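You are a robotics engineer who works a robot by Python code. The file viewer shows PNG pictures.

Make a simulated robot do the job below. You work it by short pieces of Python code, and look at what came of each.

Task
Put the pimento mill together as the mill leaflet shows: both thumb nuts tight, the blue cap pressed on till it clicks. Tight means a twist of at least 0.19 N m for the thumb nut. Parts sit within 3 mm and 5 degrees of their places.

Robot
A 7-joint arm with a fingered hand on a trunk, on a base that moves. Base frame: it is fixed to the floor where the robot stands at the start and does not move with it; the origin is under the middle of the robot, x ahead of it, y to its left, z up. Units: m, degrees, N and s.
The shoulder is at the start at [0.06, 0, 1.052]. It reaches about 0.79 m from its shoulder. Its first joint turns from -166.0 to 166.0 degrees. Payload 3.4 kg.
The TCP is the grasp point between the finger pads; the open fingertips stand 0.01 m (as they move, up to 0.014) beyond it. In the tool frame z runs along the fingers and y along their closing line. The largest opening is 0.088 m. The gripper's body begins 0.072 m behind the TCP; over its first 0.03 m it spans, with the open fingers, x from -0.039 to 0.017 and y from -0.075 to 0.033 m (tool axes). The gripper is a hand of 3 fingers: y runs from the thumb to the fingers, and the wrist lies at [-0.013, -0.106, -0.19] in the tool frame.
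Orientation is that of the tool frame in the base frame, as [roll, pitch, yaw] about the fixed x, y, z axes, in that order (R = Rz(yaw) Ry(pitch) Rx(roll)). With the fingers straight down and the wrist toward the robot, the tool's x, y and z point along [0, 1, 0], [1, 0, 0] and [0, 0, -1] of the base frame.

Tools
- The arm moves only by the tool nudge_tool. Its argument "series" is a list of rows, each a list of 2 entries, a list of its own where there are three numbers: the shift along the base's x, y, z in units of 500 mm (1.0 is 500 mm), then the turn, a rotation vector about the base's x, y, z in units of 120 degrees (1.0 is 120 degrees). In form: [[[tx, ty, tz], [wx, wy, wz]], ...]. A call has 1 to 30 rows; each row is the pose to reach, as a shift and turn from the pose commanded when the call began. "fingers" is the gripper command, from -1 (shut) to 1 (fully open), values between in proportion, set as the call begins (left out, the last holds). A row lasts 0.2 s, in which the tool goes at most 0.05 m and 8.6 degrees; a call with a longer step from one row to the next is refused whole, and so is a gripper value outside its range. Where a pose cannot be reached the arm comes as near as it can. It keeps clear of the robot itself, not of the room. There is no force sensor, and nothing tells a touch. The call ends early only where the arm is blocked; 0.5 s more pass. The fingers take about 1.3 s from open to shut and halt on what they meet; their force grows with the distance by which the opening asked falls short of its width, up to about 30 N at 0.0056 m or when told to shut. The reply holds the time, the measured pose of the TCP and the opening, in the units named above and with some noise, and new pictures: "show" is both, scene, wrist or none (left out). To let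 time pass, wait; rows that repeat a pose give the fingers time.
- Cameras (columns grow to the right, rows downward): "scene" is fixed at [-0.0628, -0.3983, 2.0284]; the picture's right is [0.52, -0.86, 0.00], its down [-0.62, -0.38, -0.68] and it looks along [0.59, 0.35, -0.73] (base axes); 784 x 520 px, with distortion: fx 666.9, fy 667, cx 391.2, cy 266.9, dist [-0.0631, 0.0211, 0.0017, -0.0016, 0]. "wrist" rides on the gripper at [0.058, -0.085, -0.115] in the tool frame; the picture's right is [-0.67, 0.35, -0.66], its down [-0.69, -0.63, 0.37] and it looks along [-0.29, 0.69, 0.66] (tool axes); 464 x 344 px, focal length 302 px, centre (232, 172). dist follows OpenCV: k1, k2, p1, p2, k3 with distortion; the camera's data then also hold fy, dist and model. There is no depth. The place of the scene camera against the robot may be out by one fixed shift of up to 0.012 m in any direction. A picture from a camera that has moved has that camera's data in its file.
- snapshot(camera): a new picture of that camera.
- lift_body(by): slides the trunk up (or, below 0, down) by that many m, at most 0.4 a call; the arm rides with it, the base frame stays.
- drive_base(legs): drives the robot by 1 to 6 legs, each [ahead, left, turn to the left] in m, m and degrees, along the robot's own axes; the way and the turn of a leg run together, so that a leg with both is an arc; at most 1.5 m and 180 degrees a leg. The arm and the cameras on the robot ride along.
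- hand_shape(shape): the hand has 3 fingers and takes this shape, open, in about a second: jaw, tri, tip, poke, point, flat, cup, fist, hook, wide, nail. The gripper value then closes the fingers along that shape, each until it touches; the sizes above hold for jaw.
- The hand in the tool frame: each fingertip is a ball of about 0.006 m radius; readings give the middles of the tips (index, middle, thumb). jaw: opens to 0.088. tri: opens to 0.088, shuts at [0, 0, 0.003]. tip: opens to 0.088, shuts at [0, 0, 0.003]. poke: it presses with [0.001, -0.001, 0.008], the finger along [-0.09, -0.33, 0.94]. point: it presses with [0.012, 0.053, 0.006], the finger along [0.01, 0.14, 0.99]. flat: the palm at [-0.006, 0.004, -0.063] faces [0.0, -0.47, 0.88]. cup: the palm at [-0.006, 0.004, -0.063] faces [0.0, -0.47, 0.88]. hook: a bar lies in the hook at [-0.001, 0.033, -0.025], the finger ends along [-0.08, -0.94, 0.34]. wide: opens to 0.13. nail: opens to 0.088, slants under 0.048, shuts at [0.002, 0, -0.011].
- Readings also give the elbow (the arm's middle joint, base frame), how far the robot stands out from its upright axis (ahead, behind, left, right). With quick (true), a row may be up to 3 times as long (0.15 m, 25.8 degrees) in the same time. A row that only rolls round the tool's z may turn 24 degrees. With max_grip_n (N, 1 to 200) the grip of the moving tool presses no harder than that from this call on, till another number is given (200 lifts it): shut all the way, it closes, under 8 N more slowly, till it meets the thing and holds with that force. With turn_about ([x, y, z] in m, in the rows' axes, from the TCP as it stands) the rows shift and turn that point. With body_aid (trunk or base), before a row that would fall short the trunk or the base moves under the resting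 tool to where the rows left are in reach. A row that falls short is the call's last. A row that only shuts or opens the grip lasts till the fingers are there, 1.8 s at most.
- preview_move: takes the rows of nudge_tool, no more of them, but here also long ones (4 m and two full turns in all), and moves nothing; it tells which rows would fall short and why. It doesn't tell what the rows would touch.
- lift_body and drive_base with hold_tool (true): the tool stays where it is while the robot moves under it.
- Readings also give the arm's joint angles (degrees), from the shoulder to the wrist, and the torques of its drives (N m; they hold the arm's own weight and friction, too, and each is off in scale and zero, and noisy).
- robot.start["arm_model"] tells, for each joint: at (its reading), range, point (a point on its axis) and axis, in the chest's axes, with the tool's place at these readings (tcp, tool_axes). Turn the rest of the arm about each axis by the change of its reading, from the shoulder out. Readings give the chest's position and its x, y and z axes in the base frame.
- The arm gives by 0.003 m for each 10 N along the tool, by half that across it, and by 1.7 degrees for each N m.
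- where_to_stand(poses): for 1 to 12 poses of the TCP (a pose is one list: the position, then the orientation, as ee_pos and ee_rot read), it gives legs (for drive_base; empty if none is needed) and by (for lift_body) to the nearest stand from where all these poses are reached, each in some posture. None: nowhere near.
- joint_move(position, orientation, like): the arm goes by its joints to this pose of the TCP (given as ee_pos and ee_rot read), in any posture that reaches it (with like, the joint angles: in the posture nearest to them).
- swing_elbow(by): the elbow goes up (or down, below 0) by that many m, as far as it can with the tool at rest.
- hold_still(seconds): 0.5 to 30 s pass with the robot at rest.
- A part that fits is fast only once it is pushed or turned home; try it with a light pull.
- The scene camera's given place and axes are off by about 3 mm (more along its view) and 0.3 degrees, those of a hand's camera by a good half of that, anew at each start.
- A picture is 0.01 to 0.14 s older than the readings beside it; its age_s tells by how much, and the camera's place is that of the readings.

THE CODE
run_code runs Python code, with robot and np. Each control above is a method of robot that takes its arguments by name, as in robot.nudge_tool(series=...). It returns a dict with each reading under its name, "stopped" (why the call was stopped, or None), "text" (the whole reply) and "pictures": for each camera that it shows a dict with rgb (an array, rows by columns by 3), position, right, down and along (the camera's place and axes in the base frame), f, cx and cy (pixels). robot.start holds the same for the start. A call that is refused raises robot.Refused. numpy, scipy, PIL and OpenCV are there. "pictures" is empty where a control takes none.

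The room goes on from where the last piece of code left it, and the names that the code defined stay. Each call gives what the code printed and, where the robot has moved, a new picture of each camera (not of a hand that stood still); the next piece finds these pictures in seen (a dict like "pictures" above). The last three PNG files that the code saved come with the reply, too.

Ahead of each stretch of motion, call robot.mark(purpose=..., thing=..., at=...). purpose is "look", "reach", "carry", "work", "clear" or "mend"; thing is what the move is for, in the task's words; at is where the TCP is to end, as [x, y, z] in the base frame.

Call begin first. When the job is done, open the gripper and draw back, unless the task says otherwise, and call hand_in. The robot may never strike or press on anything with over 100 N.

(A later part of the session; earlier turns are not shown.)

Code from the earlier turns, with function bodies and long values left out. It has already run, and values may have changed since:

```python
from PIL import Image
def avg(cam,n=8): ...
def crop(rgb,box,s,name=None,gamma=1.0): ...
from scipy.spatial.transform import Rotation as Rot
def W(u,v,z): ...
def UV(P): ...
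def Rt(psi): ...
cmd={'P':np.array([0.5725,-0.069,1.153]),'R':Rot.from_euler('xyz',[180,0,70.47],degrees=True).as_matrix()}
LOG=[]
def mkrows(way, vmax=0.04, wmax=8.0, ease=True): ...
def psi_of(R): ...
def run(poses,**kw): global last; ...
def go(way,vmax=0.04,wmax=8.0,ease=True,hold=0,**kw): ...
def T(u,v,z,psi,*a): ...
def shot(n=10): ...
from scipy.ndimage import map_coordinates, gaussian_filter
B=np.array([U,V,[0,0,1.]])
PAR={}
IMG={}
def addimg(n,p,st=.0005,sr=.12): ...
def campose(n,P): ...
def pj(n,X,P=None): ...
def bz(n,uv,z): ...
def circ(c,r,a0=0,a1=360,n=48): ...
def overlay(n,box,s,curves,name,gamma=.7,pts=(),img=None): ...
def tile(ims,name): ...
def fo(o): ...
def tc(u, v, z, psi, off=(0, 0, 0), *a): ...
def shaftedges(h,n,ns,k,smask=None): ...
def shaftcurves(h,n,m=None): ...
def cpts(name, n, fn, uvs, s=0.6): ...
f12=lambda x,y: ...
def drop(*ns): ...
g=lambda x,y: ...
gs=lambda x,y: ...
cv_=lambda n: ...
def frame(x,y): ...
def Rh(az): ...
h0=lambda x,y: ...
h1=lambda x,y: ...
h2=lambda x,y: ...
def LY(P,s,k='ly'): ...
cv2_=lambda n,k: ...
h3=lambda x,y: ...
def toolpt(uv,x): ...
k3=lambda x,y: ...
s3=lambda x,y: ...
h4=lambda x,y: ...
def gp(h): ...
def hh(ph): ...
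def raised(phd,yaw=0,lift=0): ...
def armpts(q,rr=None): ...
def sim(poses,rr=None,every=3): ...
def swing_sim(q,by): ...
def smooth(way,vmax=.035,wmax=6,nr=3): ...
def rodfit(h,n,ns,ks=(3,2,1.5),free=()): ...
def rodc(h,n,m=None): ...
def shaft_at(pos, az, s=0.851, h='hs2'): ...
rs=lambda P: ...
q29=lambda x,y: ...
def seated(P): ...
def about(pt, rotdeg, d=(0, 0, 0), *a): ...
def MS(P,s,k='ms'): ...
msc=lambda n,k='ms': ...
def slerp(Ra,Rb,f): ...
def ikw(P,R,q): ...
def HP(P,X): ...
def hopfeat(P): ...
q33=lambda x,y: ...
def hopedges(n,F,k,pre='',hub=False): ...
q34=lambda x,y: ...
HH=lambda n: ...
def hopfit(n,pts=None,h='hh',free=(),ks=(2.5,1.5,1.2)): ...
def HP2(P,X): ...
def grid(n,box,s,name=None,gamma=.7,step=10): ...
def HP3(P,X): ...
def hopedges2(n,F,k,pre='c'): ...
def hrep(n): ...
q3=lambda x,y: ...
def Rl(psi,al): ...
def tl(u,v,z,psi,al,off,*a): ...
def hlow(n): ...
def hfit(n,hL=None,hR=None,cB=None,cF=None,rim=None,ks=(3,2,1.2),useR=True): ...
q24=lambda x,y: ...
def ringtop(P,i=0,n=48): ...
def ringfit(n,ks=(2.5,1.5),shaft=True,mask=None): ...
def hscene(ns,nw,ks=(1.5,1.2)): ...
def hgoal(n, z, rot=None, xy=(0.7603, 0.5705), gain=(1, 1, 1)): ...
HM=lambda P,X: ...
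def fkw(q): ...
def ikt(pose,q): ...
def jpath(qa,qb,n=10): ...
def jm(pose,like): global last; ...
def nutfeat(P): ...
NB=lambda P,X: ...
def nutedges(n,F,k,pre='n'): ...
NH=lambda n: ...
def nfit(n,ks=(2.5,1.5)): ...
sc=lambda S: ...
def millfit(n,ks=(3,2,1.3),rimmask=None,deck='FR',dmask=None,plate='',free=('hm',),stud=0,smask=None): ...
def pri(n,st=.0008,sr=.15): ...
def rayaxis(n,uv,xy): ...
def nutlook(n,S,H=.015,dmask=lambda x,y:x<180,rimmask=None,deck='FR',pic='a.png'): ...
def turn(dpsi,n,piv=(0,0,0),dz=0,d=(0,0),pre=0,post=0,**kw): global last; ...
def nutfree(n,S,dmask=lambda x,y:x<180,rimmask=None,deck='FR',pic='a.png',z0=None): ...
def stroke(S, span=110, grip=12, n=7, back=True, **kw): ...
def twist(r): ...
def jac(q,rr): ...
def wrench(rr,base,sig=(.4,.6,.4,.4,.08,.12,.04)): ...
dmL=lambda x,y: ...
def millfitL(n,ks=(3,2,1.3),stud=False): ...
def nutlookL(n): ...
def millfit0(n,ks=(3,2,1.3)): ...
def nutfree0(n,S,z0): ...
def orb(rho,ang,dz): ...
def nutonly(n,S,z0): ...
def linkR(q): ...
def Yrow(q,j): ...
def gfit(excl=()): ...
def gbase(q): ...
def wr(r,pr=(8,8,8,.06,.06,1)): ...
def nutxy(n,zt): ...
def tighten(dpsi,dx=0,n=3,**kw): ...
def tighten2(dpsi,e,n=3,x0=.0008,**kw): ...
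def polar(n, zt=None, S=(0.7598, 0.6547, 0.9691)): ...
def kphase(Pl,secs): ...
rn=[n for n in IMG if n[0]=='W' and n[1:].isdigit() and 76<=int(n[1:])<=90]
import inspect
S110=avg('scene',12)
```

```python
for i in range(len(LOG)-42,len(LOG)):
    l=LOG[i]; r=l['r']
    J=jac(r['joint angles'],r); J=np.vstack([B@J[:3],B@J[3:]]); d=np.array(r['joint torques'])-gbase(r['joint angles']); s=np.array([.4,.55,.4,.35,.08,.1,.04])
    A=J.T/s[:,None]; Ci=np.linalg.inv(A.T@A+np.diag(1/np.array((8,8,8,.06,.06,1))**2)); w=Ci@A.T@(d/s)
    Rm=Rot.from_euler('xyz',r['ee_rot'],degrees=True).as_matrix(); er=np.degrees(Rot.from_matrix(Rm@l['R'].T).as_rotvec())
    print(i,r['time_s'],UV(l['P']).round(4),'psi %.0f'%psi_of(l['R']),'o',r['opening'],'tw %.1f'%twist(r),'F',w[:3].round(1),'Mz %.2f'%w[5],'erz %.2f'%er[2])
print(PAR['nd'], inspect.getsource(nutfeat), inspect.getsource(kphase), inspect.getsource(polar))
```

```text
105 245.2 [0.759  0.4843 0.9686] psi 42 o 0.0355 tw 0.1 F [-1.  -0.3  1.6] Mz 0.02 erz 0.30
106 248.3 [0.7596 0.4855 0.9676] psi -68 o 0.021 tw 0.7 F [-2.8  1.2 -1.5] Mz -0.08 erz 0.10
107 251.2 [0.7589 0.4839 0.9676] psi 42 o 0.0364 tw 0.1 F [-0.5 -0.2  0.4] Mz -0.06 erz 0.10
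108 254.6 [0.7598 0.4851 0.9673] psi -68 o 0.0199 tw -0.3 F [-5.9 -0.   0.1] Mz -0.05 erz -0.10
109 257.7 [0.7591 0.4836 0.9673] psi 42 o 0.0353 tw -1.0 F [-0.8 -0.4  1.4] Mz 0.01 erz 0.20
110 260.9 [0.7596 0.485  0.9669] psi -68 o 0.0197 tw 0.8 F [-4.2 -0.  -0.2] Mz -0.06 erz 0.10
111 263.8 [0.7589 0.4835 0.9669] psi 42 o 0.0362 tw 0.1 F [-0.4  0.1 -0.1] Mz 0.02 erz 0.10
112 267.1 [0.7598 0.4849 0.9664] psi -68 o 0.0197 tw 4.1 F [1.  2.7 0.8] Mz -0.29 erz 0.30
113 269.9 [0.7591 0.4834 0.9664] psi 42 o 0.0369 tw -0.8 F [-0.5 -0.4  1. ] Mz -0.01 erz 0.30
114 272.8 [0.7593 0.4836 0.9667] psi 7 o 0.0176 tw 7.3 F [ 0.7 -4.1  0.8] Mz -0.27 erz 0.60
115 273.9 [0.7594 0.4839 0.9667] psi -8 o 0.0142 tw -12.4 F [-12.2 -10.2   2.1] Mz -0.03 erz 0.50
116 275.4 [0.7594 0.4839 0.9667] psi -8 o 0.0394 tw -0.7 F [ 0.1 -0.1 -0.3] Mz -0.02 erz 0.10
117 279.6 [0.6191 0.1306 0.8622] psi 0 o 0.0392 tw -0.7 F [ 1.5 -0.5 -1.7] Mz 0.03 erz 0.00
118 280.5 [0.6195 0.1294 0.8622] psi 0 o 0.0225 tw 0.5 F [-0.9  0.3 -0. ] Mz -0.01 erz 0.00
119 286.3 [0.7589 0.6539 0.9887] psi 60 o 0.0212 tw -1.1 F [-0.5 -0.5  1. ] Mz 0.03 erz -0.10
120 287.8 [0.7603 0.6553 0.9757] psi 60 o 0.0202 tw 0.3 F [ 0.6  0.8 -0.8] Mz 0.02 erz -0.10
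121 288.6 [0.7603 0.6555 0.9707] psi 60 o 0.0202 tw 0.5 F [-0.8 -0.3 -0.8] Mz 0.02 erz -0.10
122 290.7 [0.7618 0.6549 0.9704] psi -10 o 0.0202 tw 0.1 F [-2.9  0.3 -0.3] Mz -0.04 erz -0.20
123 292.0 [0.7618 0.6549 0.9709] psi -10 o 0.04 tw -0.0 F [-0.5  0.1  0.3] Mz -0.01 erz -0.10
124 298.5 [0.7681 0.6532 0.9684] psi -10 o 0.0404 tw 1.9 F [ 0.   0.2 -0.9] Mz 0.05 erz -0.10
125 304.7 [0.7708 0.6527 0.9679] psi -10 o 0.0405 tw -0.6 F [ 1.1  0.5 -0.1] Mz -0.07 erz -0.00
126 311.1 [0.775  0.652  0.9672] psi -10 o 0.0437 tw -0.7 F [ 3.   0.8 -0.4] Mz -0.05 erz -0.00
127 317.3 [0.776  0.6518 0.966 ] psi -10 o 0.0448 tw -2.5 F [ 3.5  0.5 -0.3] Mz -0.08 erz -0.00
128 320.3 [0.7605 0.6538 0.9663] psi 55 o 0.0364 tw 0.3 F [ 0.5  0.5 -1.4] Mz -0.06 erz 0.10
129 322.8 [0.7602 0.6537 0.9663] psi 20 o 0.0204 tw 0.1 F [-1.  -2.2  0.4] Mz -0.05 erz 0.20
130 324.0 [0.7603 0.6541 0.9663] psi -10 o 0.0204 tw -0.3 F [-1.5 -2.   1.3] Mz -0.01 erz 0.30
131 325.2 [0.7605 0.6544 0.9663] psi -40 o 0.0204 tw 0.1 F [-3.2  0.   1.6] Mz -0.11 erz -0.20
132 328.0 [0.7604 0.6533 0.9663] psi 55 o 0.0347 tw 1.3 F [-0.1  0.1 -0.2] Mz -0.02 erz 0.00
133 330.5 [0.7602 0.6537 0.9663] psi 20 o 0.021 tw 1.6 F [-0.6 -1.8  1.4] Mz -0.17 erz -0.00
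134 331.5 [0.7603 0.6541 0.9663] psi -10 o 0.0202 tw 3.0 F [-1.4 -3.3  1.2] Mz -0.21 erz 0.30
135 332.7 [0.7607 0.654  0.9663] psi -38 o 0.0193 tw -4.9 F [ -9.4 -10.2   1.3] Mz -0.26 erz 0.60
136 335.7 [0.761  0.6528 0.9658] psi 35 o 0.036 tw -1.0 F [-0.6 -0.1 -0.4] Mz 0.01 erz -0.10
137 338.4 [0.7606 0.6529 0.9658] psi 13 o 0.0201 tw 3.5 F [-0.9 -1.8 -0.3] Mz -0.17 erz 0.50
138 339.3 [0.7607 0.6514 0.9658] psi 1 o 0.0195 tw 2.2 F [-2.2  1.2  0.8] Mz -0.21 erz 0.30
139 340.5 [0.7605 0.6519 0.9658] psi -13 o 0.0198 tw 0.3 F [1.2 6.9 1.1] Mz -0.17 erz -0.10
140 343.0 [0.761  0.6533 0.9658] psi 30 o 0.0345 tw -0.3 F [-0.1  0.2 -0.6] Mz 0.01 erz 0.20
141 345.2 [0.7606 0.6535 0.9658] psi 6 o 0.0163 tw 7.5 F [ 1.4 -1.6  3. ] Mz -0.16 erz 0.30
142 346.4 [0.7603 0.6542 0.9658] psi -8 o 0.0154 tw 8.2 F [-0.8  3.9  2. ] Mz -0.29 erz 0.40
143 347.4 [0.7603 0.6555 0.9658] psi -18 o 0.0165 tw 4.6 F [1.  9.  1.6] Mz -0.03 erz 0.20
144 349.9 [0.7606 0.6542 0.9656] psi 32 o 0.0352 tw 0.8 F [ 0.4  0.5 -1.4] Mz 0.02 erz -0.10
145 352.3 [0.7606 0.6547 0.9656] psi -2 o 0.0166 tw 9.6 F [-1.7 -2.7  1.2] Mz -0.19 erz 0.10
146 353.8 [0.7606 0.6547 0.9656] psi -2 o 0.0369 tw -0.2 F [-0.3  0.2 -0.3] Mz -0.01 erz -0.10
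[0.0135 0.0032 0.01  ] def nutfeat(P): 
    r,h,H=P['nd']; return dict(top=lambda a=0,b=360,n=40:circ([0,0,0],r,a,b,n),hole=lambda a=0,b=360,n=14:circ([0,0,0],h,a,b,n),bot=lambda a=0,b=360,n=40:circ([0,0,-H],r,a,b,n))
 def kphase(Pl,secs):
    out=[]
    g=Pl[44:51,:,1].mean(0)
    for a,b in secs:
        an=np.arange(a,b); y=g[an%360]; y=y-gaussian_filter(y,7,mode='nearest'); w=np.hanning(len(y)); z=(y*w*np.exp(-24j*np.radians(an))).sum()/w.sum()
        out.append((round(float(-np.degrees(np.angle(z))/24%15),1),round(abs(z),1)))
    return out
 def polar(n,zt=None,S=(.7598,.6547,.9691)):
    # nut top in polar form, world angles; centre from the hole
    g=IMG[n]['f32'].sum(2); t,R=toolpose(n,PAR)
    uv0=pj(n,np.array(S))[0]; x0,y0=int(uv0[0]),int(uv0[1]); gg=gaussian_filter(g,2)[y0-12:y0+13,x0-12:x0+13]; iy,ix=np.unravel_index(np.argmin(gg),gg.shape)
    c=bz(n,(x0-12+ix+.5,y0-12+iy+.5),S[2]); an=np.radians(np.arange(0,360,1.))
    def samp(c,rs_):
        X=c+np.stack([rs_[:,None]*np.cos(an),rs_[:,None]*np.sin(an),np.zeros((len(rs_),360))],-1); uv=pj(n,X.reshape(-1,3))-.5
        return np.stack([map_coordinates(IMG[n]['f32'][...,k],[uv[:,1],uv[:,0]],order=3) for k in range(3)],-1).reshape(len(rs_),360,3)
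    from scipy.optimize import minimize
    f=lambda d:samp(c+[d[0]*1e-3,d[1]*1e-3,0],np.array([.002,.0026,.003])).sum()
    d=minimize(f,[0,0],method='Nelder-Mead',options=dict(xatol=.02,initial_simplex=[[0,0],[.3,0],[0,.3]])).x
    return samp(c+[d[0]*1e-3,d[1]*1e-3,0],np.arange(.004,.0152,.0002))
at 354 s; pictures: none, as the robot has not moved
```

```python
for i in [111,112,113,114,115,116,132,133,134,135,136,137,138,139,140,141,142,143,144,145,146]:
    r=LOG[i]['r']; print(i,r['opening'],(np.array(r['fingertips'])*1000).round(1).tolist())
s=robot.snapshot(camera='wrist'); print({k:v for k,v in s.items() if k!='pictures'})
addimg('W110',shot(8)); 
tile([grid('W110',(140,140,320,320),4),grid('W63',(170,0,300,130),5.5)],'a.png')
tile([crop(IMG['W91']['rgb'],(0,0,464,344),1.7,None,.7),crop(IMG['W67']['rgb'],(0,0,464,344),1.7,None,.7)],'b.png')
```

```text
111 0.0362 [[7.9, 24.7, 3.2], [-7.0, 24.2, 3.5], [0.4, -24.0, 1.9]]
112 0.0197 [[7.9, 17.6, 2.0], [-7.5, 16.3, 3.3], [-3.9, -16.6, 1.8]]
113 0.0369 [[8.1, 23.5, 3.2], [-8.0, 24.4, 2.6], [0.8, -24.1, 1.8]]
114 0.0176 [[10.6, 13.5, 3.5], [-7.6, 16.9, 2.9], [-5.8, -15.1, 1.2]]
115 0.0142 [[6.7, 8.6, 1.7], [-7.6, 14.6, 2.9], [12.0, 4.7, -6.1]]
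116 0.0394 [[7.0, 24.9, 3.0], [-7.4, 25.2, 3.0], [0.5, -25.5, 2.2]]
132 0.0347 [[8.1, 24.4, 3.1], [-7.1, 24.0, 3.4], [-0.8, -24.0, 2.1]]
133 0.021 [[7.6, 15.2, 3.3], [-7.7, 16.7, 2.8], [-1.7, -16.1, 0.8]]
134 0.0202 [[7.6, 15.2, 3.3], [-7.7, 16.7, 2.8], [-3.1, -16.0, 2.0]]
135 0.0193 [[7.7, 11.3, 1.8], [-6.9, 17.9, 3.6], [5.3, -11.2, 2.5]]
136 0.036 [[6.5, 22.8, 3.1], [-7.5, 23.1, 3.4], [0.5, -25.6, 2.1]]
137 0.0201 [[8.0, 15.5, 3.1], [-7.4, 15.7, 3.0], [-3.2, -15.9, 2.1]]
138 0.0195 [[9.2, 17.4, 3.6], [-7.2, 14.1, 3.3], [-1.2, -15.7, 2.2]]
139 0.0198 [[6.6, 16.7, 3.4], [-8.3, 12.3, 2.2], [-1.2, -15.7, 2.2]]
140 0.0345 [[6.6, 22.8, 3.4], [-8.1, 24.7, 3.5], [-0.4, -24.5, 3.4]]
141 0.0163 [[9.5, 14.2, 3.3], [-7.1, 16.1, 2.6], [-6.3, -15.2, 1.4]]
142 0.0154 [[9.0, 15.1, 2.5], [-2.5, 16.0, 3.3], [-5.0, -15.5, 1.2]]
143 0.0165 [[4.0, 15.9, 2.9], [-7.3, 12.6, 1.1], [-6.2, -13.5, 1.0]]
144 0.0352 [[7.5, 23.9, 2.3], [-6.9, 23.2, 2.9], [-0.5, -25.4, 2.5]]
145 0.0166 [[7.4, 13.3, 3.0], [-2.0, 16.1, 3.0], [-6.9, -15.0, 2.3]]
146 0.0369 [[7.0, 24.0, 2.9], [-8.2, 23.9, 2.5], [-0.4, -24.8, 2.4]]
{'stopped': None, 'text': 'taken', 'taken': ''}
at 354 s; pictures: a.png, b.png
```

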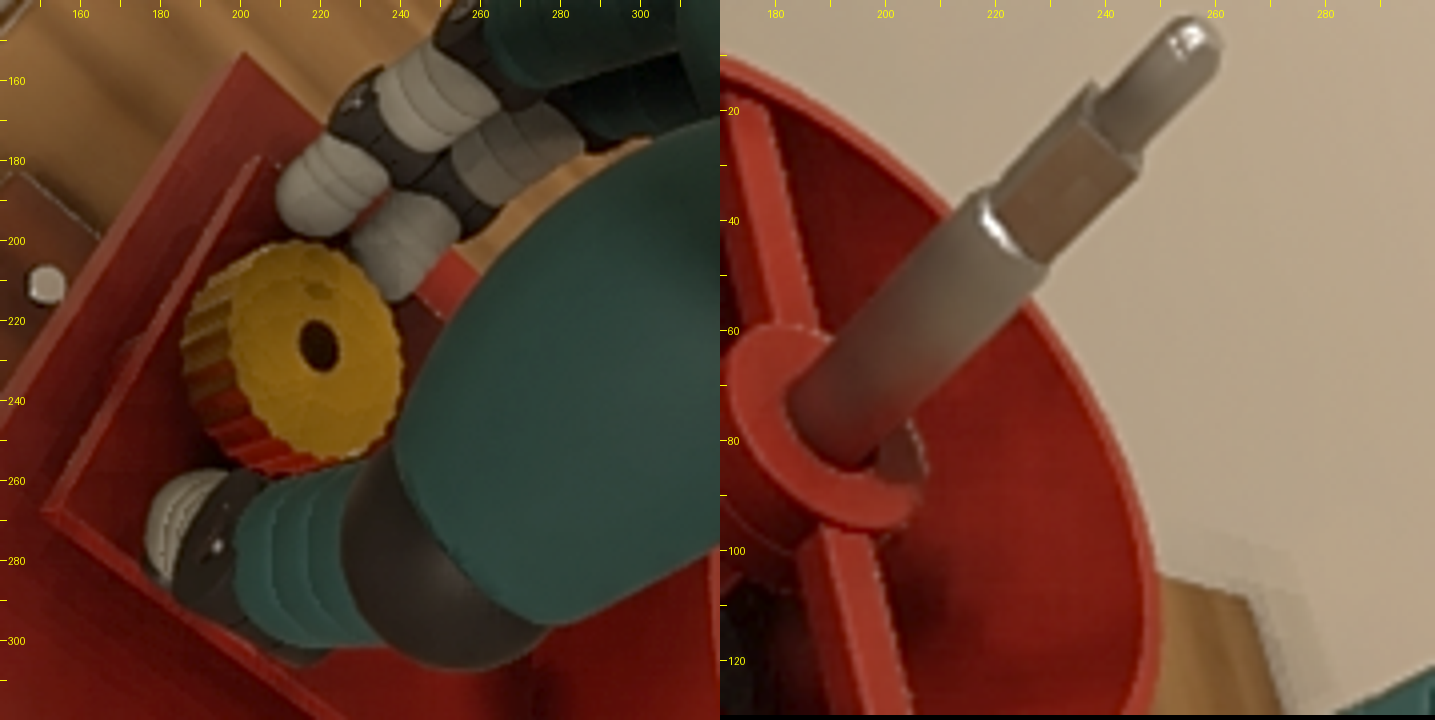

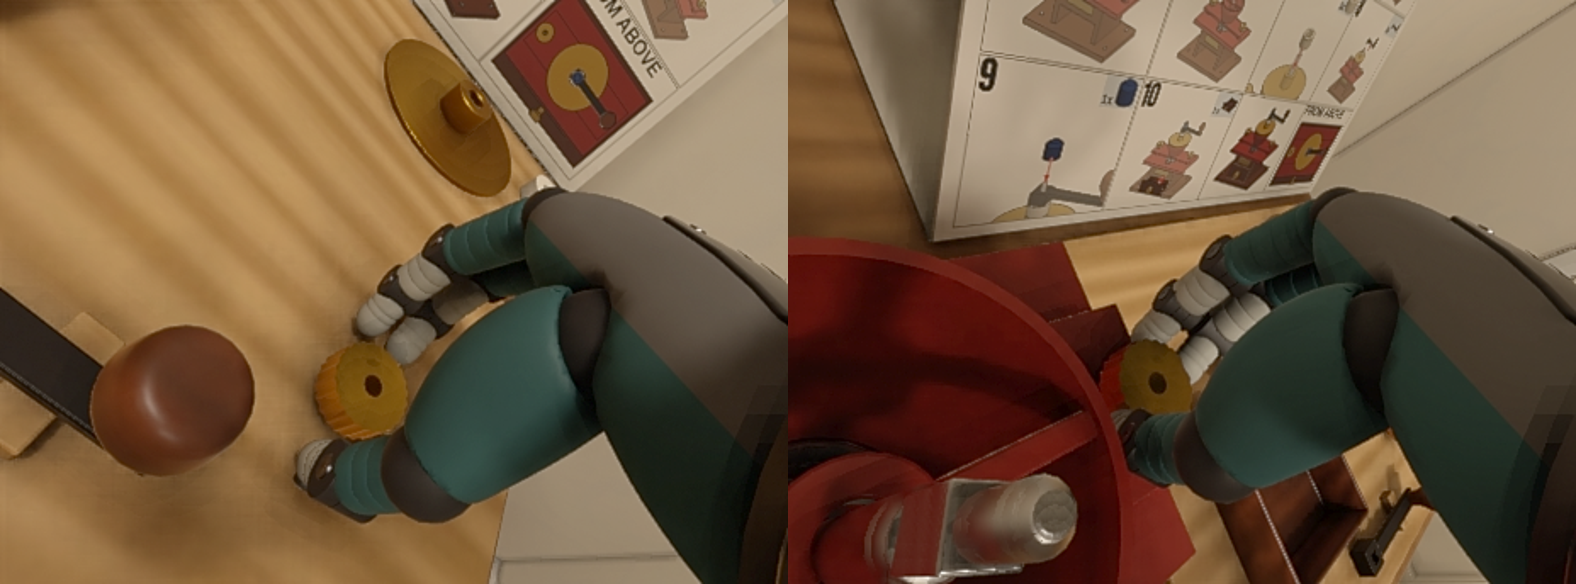

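```python
pri('W110'); Pl0=polar('W110'); secs=[(40,110),(80,150),(120,190),(160,230)]
print('phase before',kphase(Pl0,secs))
NL=(0.7614,0.6555); off=(-.0015,.0005,0)
robot.mark(purpose='work',thing='left thumb nut',at=tc(NL[0],NL[1],.9656,-10,off)[0].tolist())
r=robot.hand_shape(shape='jaw'); print(r['time_s'],r['opening'],r['fingertips'])
r=go([tc(NL[0],NL[1],.9656,32,off)],wmax=8,fingers=fo(.036),max_grip_n=17)
print((np.array(r['fingertips'])*1000).round(1).tolist()); wr(r)
e=nutxy('Wn94',-.0038)
addimg('W111',shot(6)); pri('W111'); print('phase',kphase(polar('W111'),secs))
grid('W111',(140,140,320,320),4,'a.png')
```

```text
phase before [(5.3, np.float64(2.1)), (11.1, np.float64(2.7)), (12.6, np.float64(3.9)), (12.7, np.float64(4.0))]
354.7 0.083 [[0.0043, 0.049, 0.0025], [-0.0097, 0.0491, 0.0032], [0.0, -0.0497, 0.0017]]
t 356.5 cmd [0.7602 0.6565 0.9656] psi 32.0 err mm [-2.2  0.6  1.1] deg [-0.06 -0.28 -0.1 ] open 0.0367 
   q [-12.8, 21.2, 14.0, 99.7, -1.2, 22.6, -6.7] tau [0.63, -9.65, 0.98, -4.69, 0.12, -0.48, -0.01] chest z 1.0518
[[4.7, 24.4, 2.8], [-8.9, 23.8, 2.7], [-0.3, -23.7, 2.0]]
   applied F [ 0.   0.1 -0.4] Mz 0.06 +- 0.07
   nut in tool [-2.3  0.  -3.8] [222.5 230.5]
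phase [(13.1, np.float64(1.6)), (10.3, np.float64(1.2)), (12.1, np.float64(3.3)), (12.7, np.float64(4.1))]
at 356 s; pictures: scene, wrist, a.png
```

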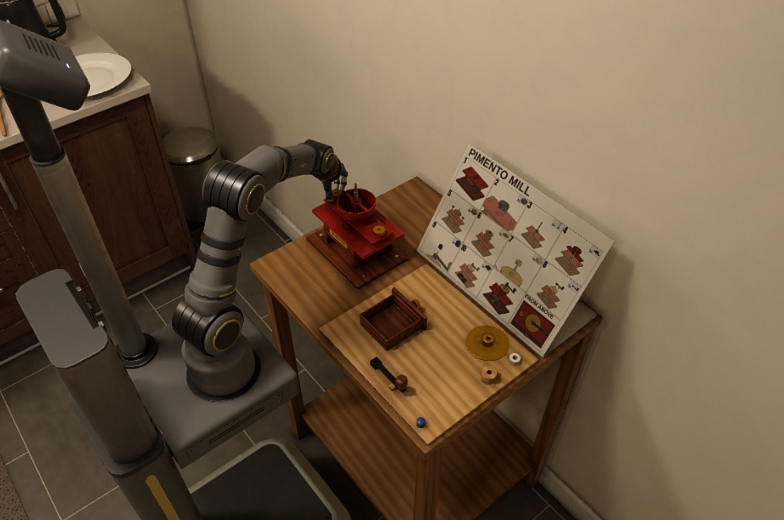

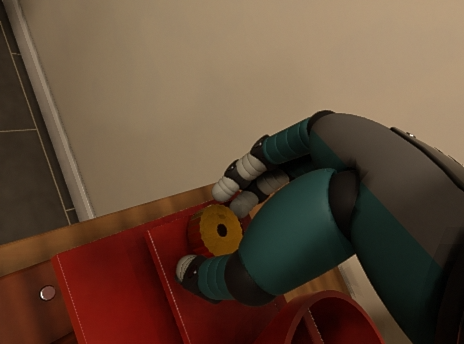

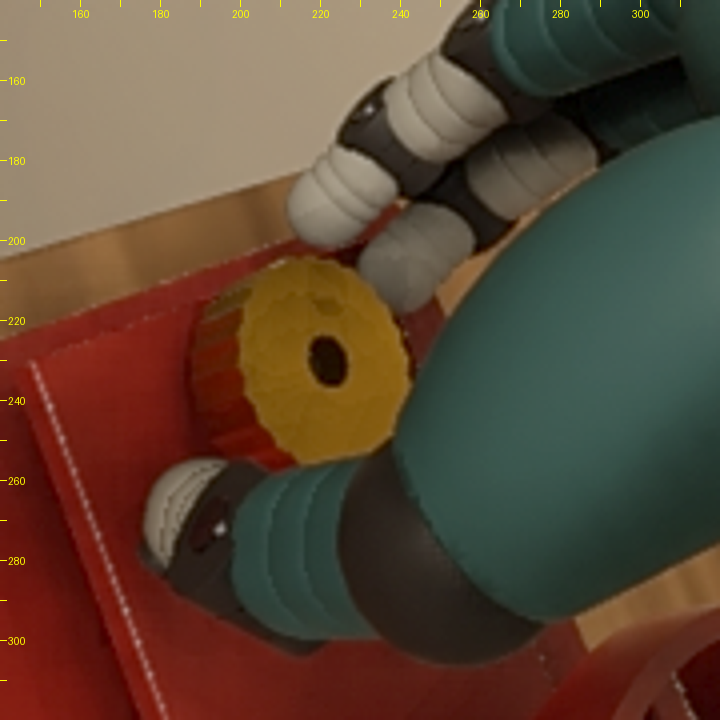

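```python
r=turn(-42,3,piv=(-.002,.0003,0),pre=3,fingers=-1,max_grip_n=17); print('twist',twist(r)); wr(r)
addimg('W112',shot(4)); pri('W112'); print('phase',kphase(polar('W112'),secs))
e=nutxy('Wn95',-.0038)
tile([grid('W112',(140,140,320,320),4),grid('W110',(140,140,320,320),4)],'a.png')
```

```text
t 359.4 cmd [0.7615 0.657  0.9656] psi -10.0 err mm [-1.4  4.2  0.1] deg [-0.03 -0.2   0.5 ] open 0.0196 
   q [-50.9, 25.6, -19.7, 94.3, -28.3, 37.1, 63.6] tau [4.23, -10.11, -6.06, -2.87, -1.03, 1.79, -0.06] tips [[5.7, 10.3, 2.4], [-7.4, 18.5, 2.2], [-1.1, -15.4, 1.7]]
twist 0.25
   applied F [ -2.2 -10.3   2.2] Mz -0.25 +- 0.06
phase [(10.1, np.float64(1.3)), (10.5, np.float64(3.4)), (7.8, np.float64(0.4)), (9.9, np.float64(1.3))]
   nut in tool [-7.1  1.1 -3.8] [229.5 234.5]
at 359 s; pictures: scene, wrist, a.png
```

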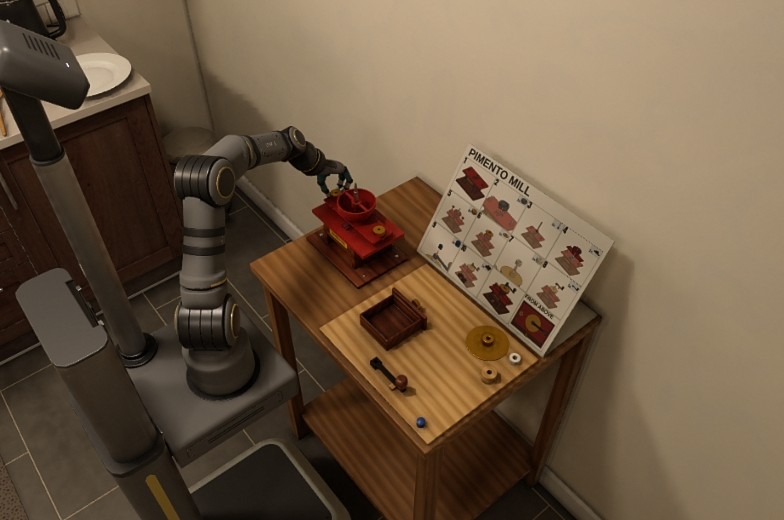

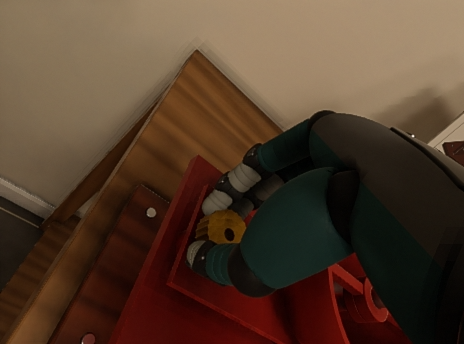

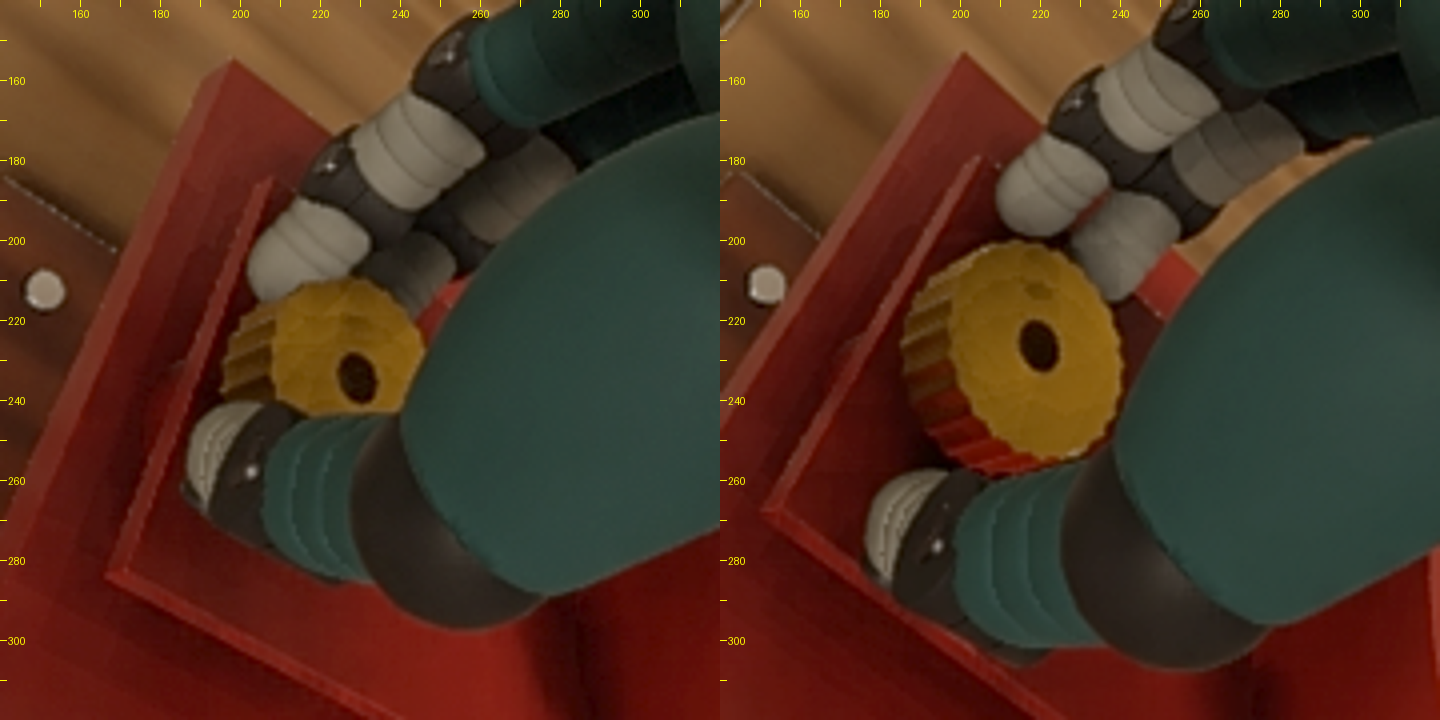

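```python
def Rb(psi,a): return Rt(psi)@Rot.from_euler('y',a,degrees=True).as_matrix()
def tb(u,v,z,psi,a,off,*x):
    R=Rb(psi,a); return (W(u,v,z)-R@np.array(off,float),R)+x
offb=(-.002,.0004,.0028)
way=[tb(NL[0],NL[1],.9646,18,-33,offb),tb(NL[0],NL[1],.9646,-20,-33,offb)]
qq=sim(mkrows(way),every=2)
print('--- to right nut')
way+= [tb(NL[0],NL[1]+.01,1.0,-20,-25,offb),tb(.76,.64,1.085,-10,-10,offb),tb(.76,.50,1.085,10,15,offb),tb(.76,.48,1.0,18,30,offb),tb(.76,.4853,.9646,18,33,offb),tb(.76,.4853,.9646,-20,33,offb)]
qq=sim(mkrows(way),every=3)
print('--- lid')
way+= [tb(.76,.46,1.0,-20,30,offb),T(.77,.2,.93,-20),T(.796,.152,.87,-20)]
qq=sim(mkrows(way),every=3)
```

```text
1 [-52.  27. -20.  93. -33.  39.  58.] True elbow [0.402 0.53  1.269] wrist [0.651 0.678 1.152]
3 [-55.  28. -20.  92. -40.  41.  52.] True elbow [0.401 0.539 1.265] wrist [0.643 0.697 1.145]
5 [-57.  30. -20.  92. -47.  43.  46.] True elbow [0.399 0.548 1.261] wrist [0.633 0.712 1.134]
7 [-58.  36. -20.  83. -43.  54.  49.] True elbow [0.41  0.567 1.242] wrist [0.646 0.74  1.132]
9 [-56.  45. -21.  69. -36.  69.  53.] True elbow [0.43  0.585 1.213] wrist [0.671 0.767 1.132]
11 [-53.  52. -21.  56. -32.  81.  55.] True elbow [0.449 0.595 1.184] wrist [0.694 0.782 1.132]
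--- to right nut
2 [-54.  28. -20.  93. -37.  41.  55.] True elbow [0.402 0.535 1.267] wrist [0.647 0.689 1.149]
5 [-58.  30. -20.  92. -48.  43.  45.] True elbow [0.399 0.549 1.261] wrist [0.631 0.714 1.132]
8 [-56.  42. -21.  73. -38.  65.  52.] True elbow [0.424 0.581 1.222] wrist [0.664 0.76  1.132]
11 [-53.  45. -20.  59. -30.  78.  57.] True elbow [0.438 0.581 1.211] wrist [0.686 0.769 1.18 ]
14 [-47.  16. -19.  84. -24.  56.  43.] True elbow [0.382 0.489 1.292] wrist [0.657 0.637 1.279]
17 [-25.   4. -22. 100.  21.  42. -11.] True elbow [0.353 0.431 1.309] wrist [0.663 0.448 1.271]
20 [ -8.  20. -22. 104.  66.  55. -59.] True elbow [0.423 0.426 1.285] wrist [0.692 0.346 1.147]
23 [-11.  14. -21. 117.  78.  36. -57.] True elbow [0.4   0.429 1.296] wrist [0.652 0.373 1.12 ]
26 [-17.   7. -18. 126.  88.  15. -51.] True elbow [0.37  0.43  1.305] wrist [0.621 0.415 1.12 ]
--- lid
2 [-54.  28. -20.  93. -37.  41.  55.] True elbow [0.402 0.535 1.267] wrist [0.647 0.689 1.149]
5 [-58.  30. -20.  92. -48.  43.  45.] True elbow [0.398 0.549 1.261] wrist [0.631 0.714 1.132]
8 [-56.  42. -21.  73. -38.  65.  52.] True elbow [0.424 0.581 1.221] wrist [0.664 0.761 1.132]
11 [-53.  44. -20.  59. -30.  77.  57.] True elbow [0.436 0.579 1.214] wrist [0.685 0.766 1.183]
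14 [-46.  15. -19.  84. -23.  55.  43.] True elbow [0.381 0.487 1.294] wrist [0.657 0.632 1.279]
17 [-25.   4. -22. 100.  23.  42. -13.] True elbow [0.354 0.431 1.309] wrist [0.664 0.442 1.271]
20 [ -8.  21. -22. 104.  67.  55. -59.] True elbow [0.426 0.426 1.284] wrist [0.693 0.345 1.142]
23 [-12.  14. -21. 118.  78.  35. -57.] True elbow [0.398 0.429 1.296] wrist [0.65  0.374 1.12 ]
26 [-18.   4. -21. 124.  67.  16. -33.] True elbow [0.358 0.426 1.308] wrist [0.623 0.404 1.144]
29 [-12.  10. -29. 117.  49.  22. -29.] True elbow [0.38  0.421 1.303] wrist [0.639 0.332 1.152]
32 [ -2.  22. -31. 107.  49.  24. -42.] True elbow [0.428 0.409 1.282] wrist [0.657 0.259 1.132]
35 [ 13.  39. -25.  92.  57.  23. -55.] True elbow [0.485 0.367 1.233] wrist [0.686 0.188 1.074]
36 [ 15.  43. -23.  88.  59.  24. -57.] True elbow [0.494 0.357 1.221] wrist [0.692 0.176 1.06 ]
at 359 s; pictures: none, as the robot has not moved
```

```python
robot.mark(purpose='work',thing='left thumb nut',at=tb(NL[0],NL[1],.9648,-20,-33,offb)[0].tolist())
poses=[(cmd['P'],cmd['R'])]*2+mkrows([tb(NL[0],NL[1],.9648,18,-33,offb)])
r=run(poses,fingers=fo(.037)); print((np.array(r['fingertips'])*1000).round(1).tolist()); wr(r)
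addimg('W113',shot(6)); pri('W113'); print('phase',kphase(polar('W113'),secs))
overlay('W113',(100,100,360,344),3.5,[circ([.7598,.6547,.9691],.0135),circ([.7598,.6547,.9691],.0032,n=14),circ([.7598,.6547,.9591],.0135)],'a.png')
```

```text
t 362.4 cmd [0.76   0.6584 0.9661] psi 18.0 err mm [-2.3  1.1  0.8] deg [-0.12  0.05 -0.05] open 0.0376 
   q [-57.7, 30.4, -19.9, 91.9, -47.7, 43.2, 44.4] tau [-0.22, -10.16, -1.01, -4.37, -0.35, -0.13, 0.05] chest z 1.0522
[[5.3, 24.5, 3.0], [-9.5, 23.9, 3.6], [0.1, -25.8, 1.9]]
   applied F [-0.4  0.4 -1. ] Mz 0.18 +- 0.07
phase [(11.3, np.float64(2.1)), (11.5, np.float64(3.9)), (11.2, np.float64(4.6)), (12.2, np.float64(5.5))]
at 362 s; pictures: scene, wrist, a.png
```

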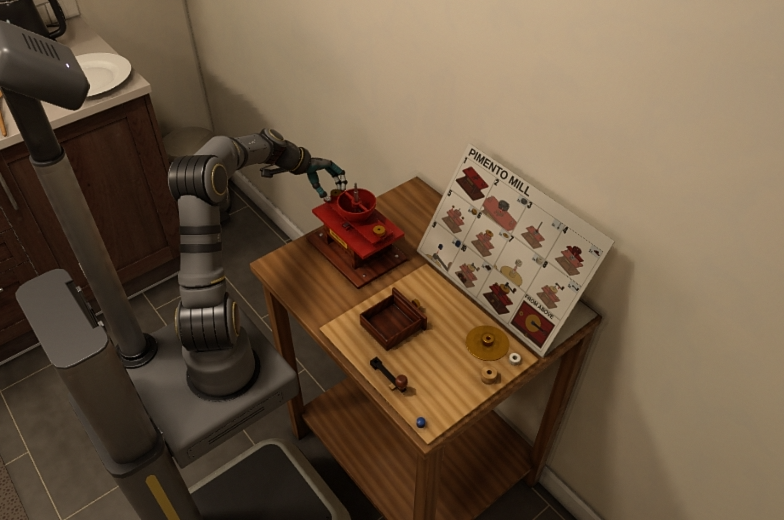

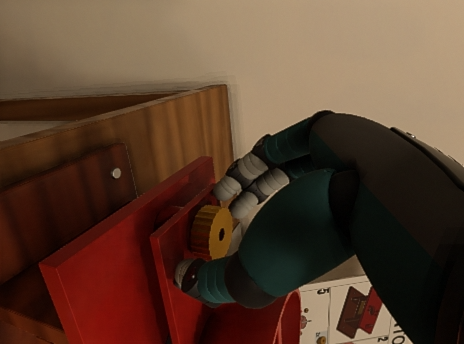

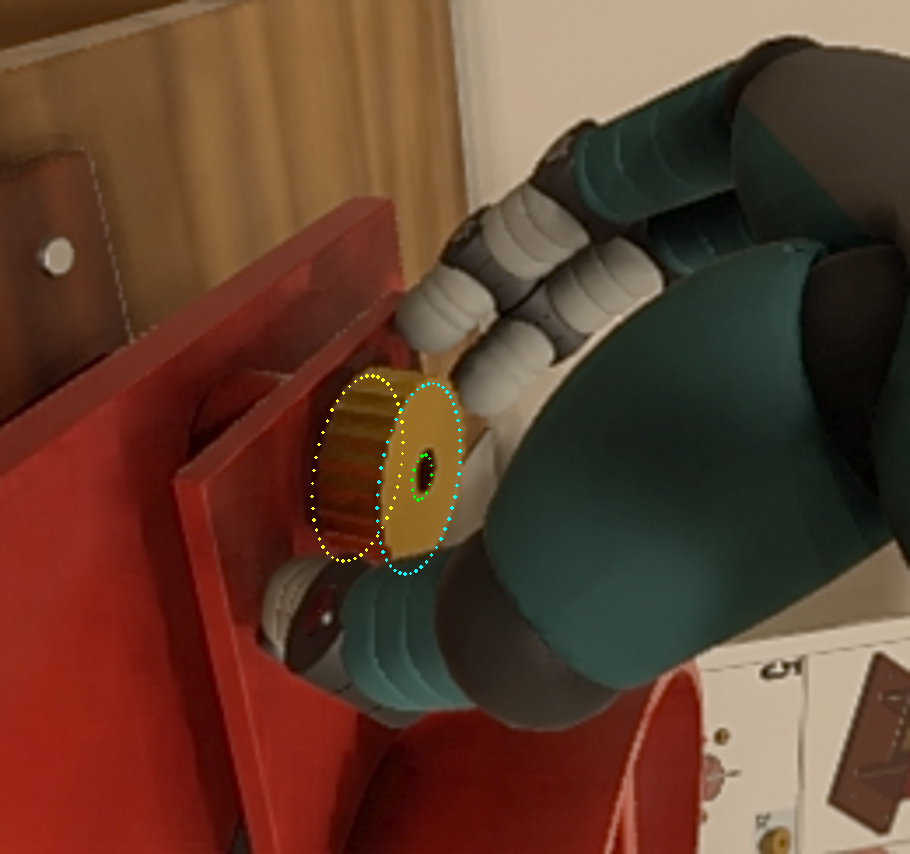

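```python
r=turn(-32,4,piv=(-.0026,.0004,.0028),pre=3,fingers=-1,max_grip_n=24); print('twist',twist(r)); wr(r)
addimg('W114',shot(4)); pri('W114'); print('phase',kphase(polar('W114'),secs))
tile([grid('W114',(140,140,320,320),4),grid('W113',(140,140,320,320),4)],'a.png')
```

```text
Traceback (most recent call last):
  File "code185", line 1, in <module>
    r=turn(-32,4,piv=(-.0026,.0004,.0028),pre=3,fingers=-1,max_grip_n=24); print('twist',twist(r)); wr(r)
  File "code139", line 6, in turn
    r=robot.nudge_tool(series=rows,turn_about=pv.tolist(),**kw); last=r
Refused: row 5 steps farther than a row can; nothing moved
at 362 s; pictures: scene, wrist
```

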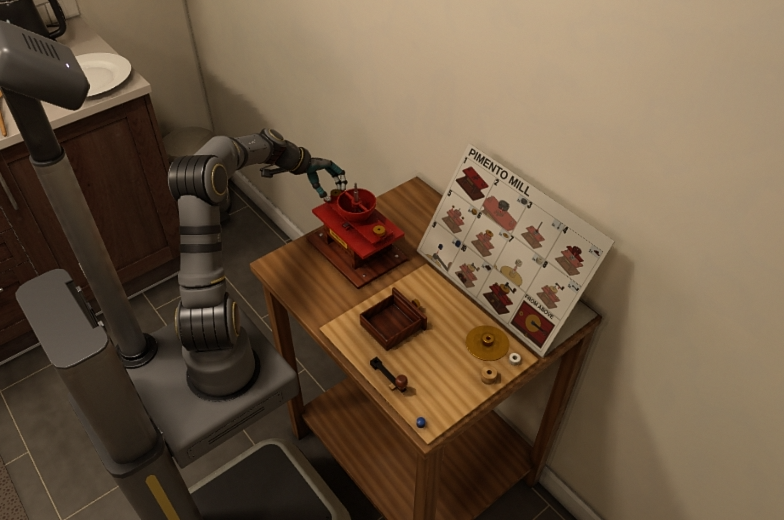

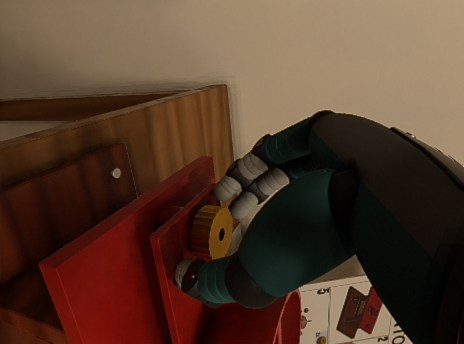

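```python
r=turn(-32,5,piv=(-.0026,.0004,.0028),pre=3,fingers=-1,max_grip_n=24); print('twist',twist(r)); wr(r)
addimg('W114',shot(4)); pri('W114'); print('phase',kphase(polar('W114'),secs))
tile([grid('W114',(140,140,320,320),4),grid('W113',(140,140,320,320),4)],'a.png')
```

```text
t 365.6 cmd [0.7621 0.6587 0.9661] psi -14.0 err mm [-0.8  7.1  0.8] deg [0.55 0.13 0.54] open 0.0153 
   q [-54.6, 48.7, -20.0, 61.8, -33.9, 74.2, 53.7] tau [4.93, -11.2, -4.86, -0.96, -1.09, 2.78, -0.39] tips [[4.8, 9.7, 2.0], [-10.2, 18.5, 4.1], [4.8, -9.5, 0.9]]
twist -7.5
   applied F [ -5.3 -12.7  -1. ] Mz 0.17 +- 0.07
phase [(12.8, np.float64(4.0)), (6.6, np.float64(0.2)), (5.5, np.float64(0.1)), (7.4, np.float64(0.0))]
at 366 s; pictures: scene, wrist, a.png
```

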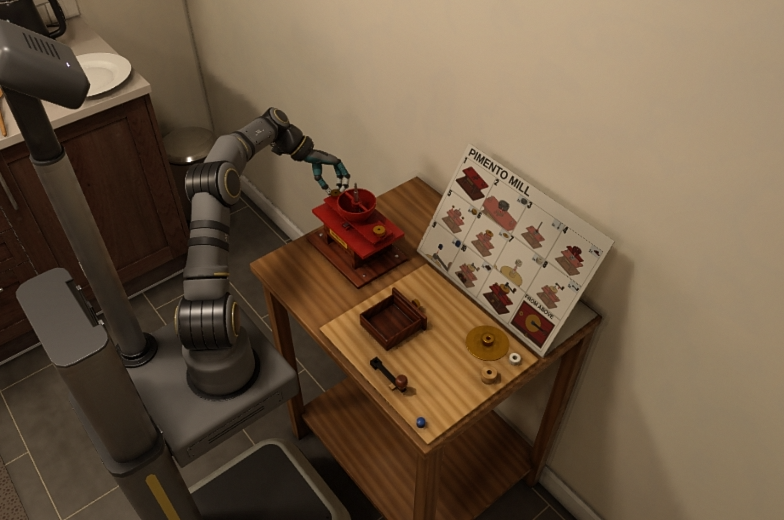

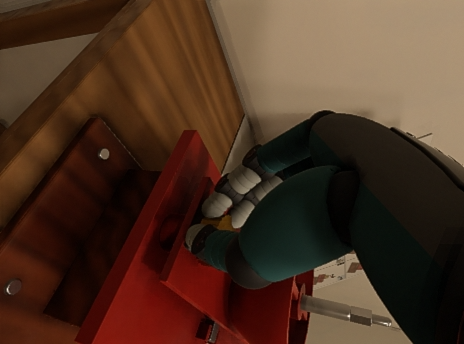

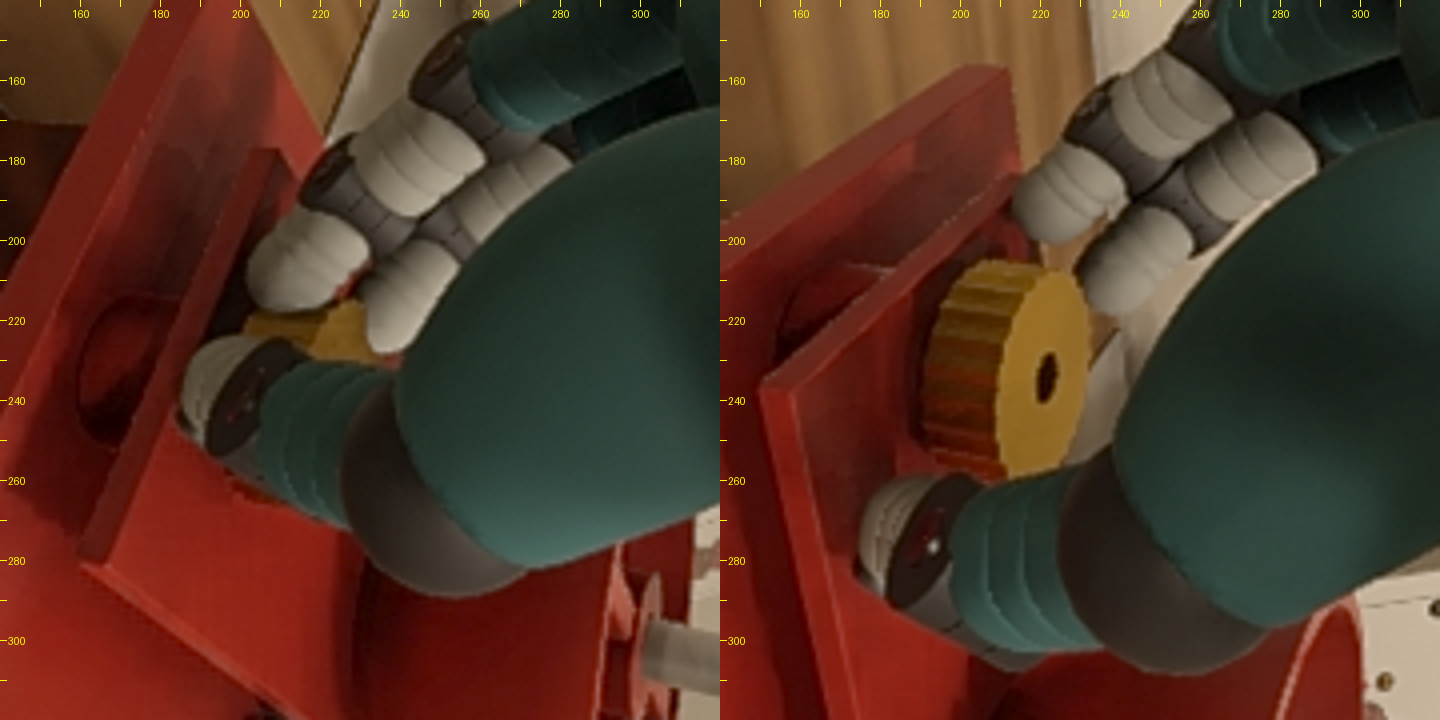

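```python
robot.mark(purpose='clear',thing='left thumb nut',at=cmd['P'].tolist())
r=run([(cmd['P'],cmd['R'])]*2,fingers=fo(.040)); wr(r)
addimg('W115',shot(8)); pri('W115'); 
secs=[(40,110),(80,150),(120,190),(160,230)]
for n in ['W110','W111','W113','W115']: print(n,'phase',kphase(polar(n),secs))
tile([grid('W115',(140,140,320,320),4),grid('W113',(140,140,320,320),4)],'a.png')
```

```text
t 367.6 cmd [0.7621 0.6587 0.9661] psi -14.0 err mm [-1.4  1.9  0.6] deg [-0.18 -0.3   0.12] open 0.0409 
   q [-54.6, 49.0, -20.4, 61.8, -34.3, 74.8, 53.9] tau [0.07, -12.75, -1.34, -3.76, -0.24, 0.03, 0.02] chest z 1.0513
   applied F [-0.8  0.1 -2.1] Mz 0.21 +- 0.07
W110 phase [(5.3, np.float64(2.1)), (11.1, np.float64(2.7)), (12.6, np.float64(3.9)), (12.7, np.float64(4.0))]
W111 phase [(13.1, np.float64(1.6)), (10.3, np.float64(1.2)), (12.1, np.float64(3.3)), (12.7, np.float64(4.1))]
W113 phase [(11.3, np.float64(2.1)), (11.5, np.float64(3.9)), (11.2, np.float64(4.6)), (12.2, np.float64(5.5))]
W115 phase [(7.5, np.float64(1.2)), (7.6, np.float64(1.4)), (12.7, np.float64(0.9)), (5.3, np.float64(0.1))]
at 368 s; pictures: scene, wrist, a.png
```

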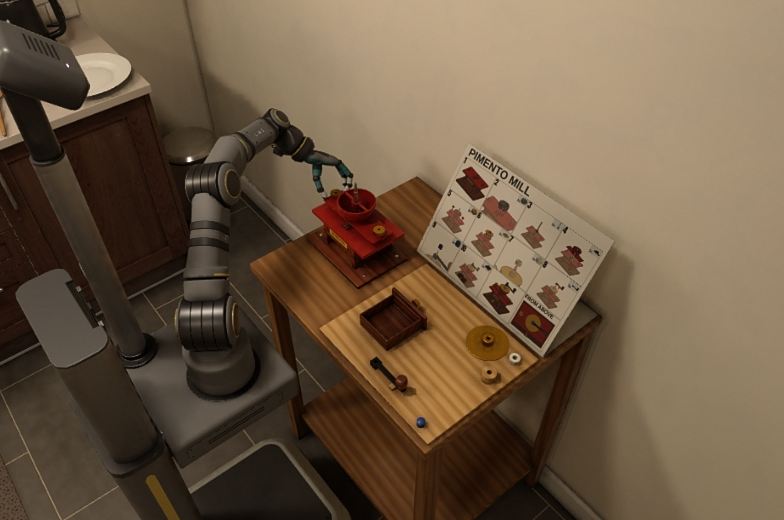

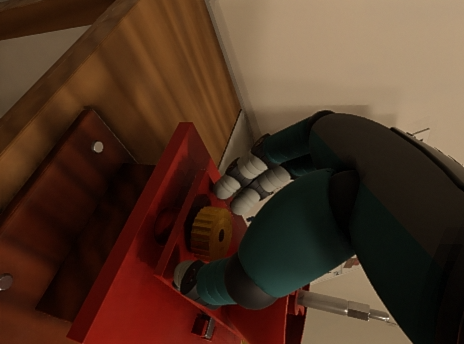

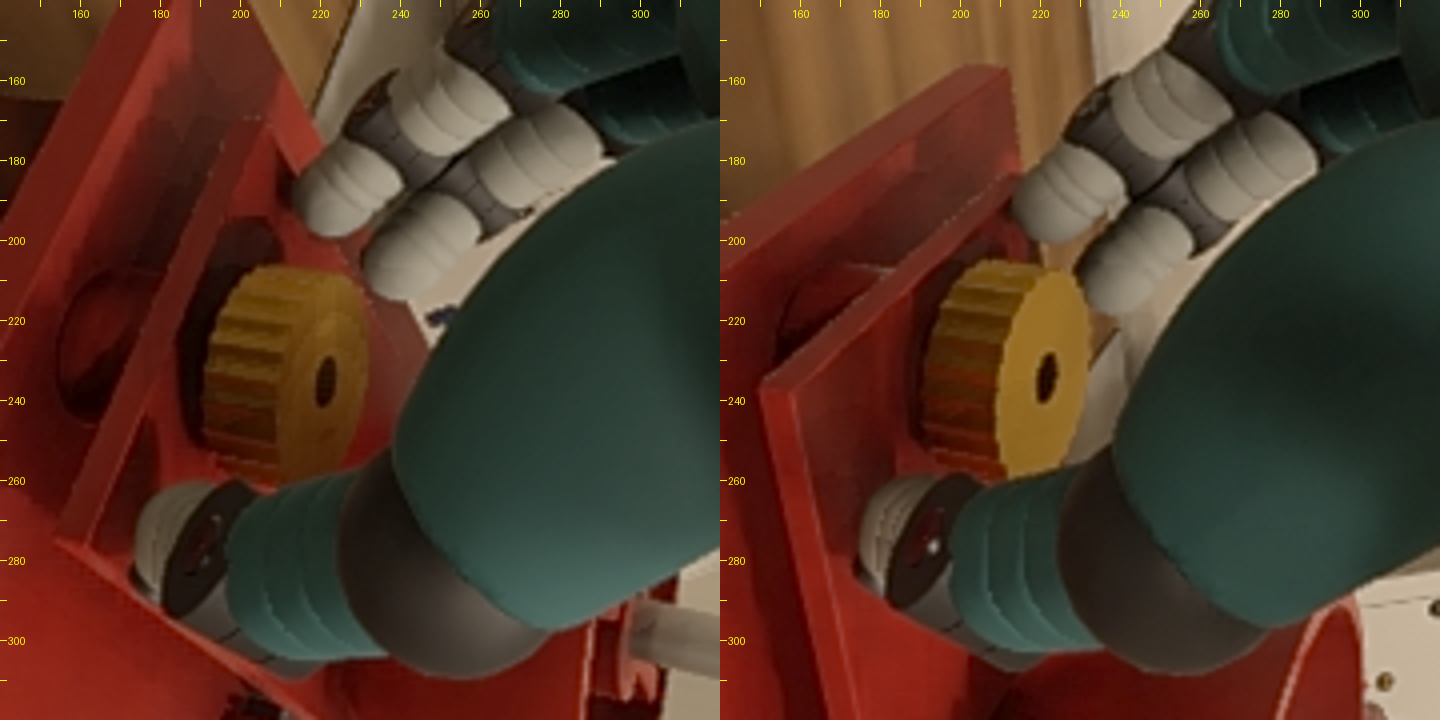

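```python
def sidephase(n,S=(.7598,.6547,.9691)):
    g=IMG[n]['f32'].sum(2); uv0=pj(n,np.array(S))[0]; x0,y0=int(uv0[0]),int(uv0[1])
    gg=gaussian_filter(g,1.5)[y0-8:y0+9,x0-8:x0+9]; iy,ix=np.unravel_index(np.argmin(gg),gg.shape); X,Y=x0-8+ix,y0-8+iy
    w=g[Y-8:Y+9,X-5:X+6]; w=np.clip(np.percentile(w,75)*.85-w,0,None); yy,xx=np.mgrid[Y-8:Y+9,X-5:X+6]; uv=((w*xx).sum()/w.sum()+.5,(w*yy).sum()/w.sum()+.5)
    c=bz(n,uv,S[2]); cam=campose(n,PAR)[0]; a0=np.degrees(np.arctan2(*(cam-c)[1::-1]))%360
    an=np.arange(0,360,.5); zs=np.linspace(-.0115,.0015,40)
    Xs=c+np.stack([.0132*np.cos(np.radians(an))[None]+0*zs[:,None],.0132*np.sin(np.radians(an))[None]+0*zs[:,None],zs[:,None]+0*an[None]],-1); q=pj(n,Xs.reshape(-1,3))-.5
    im=np.stack([map_coordinates(IMG[n]['f32'][...,k],[q[:,1],q[:,0]],order=3) for k in range(3)],-1).reshape(40,720,3)
    y=np.log(im[10:30,:,1].mean(0)+1); y=y-gaussian_filter(y,14); out=[]
    for ac in (a0-25,a0,a0+25):
        wv=np.exp(-.5*((an-ac)/14)**2); z=(y*wv*np.exp(-24j*np.radians(an))).sum()/wv.sum(); out.append((int(ac),round(float(-np.degrees(np.angle(z))/24%15),1),round(float(abs(z)),3)))
    print(n,'centre',c.round(4),'view az',round(a0),out); return im
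ims=[sidephase(n) for n in ['W110','W111','W113','W115']]
o=np.vstack([(255*(np.clip(i[:,120:440],0,255)/255)**.6).clip(0,255) for i in ims]).astype(np.uint8); Image.fromarray(o).resize((320*4,160*4),Image.BICUBIC).save('a.png')
```

```text
W110 centre [0.761  0.6551 0.9691] view az 144 [(119, 7.9, 0.188), (144, 7.8, 0.121), (169, 3.1, 0.168)]
W111 centre [0.761  0.6548 0.9691] view az 177 [(151, 8.1, 0.092), (176, 9.6, 0.042), (201, 2.4, 0.112)]
W113 centre [0.7612 0.6549 0.9691] view az 144 [(119, 6.9, 0.138), (144, 8.0, 0.078), (169, 1.3, 0.058)]
W115 centre [0.7602 0.6548 0.9691] view az 112 [(87, 4.7, 0.155), (112, 5.7, 0.196), (137, 1.2, 0.01)]
at 368 s; pictures: a.png
```

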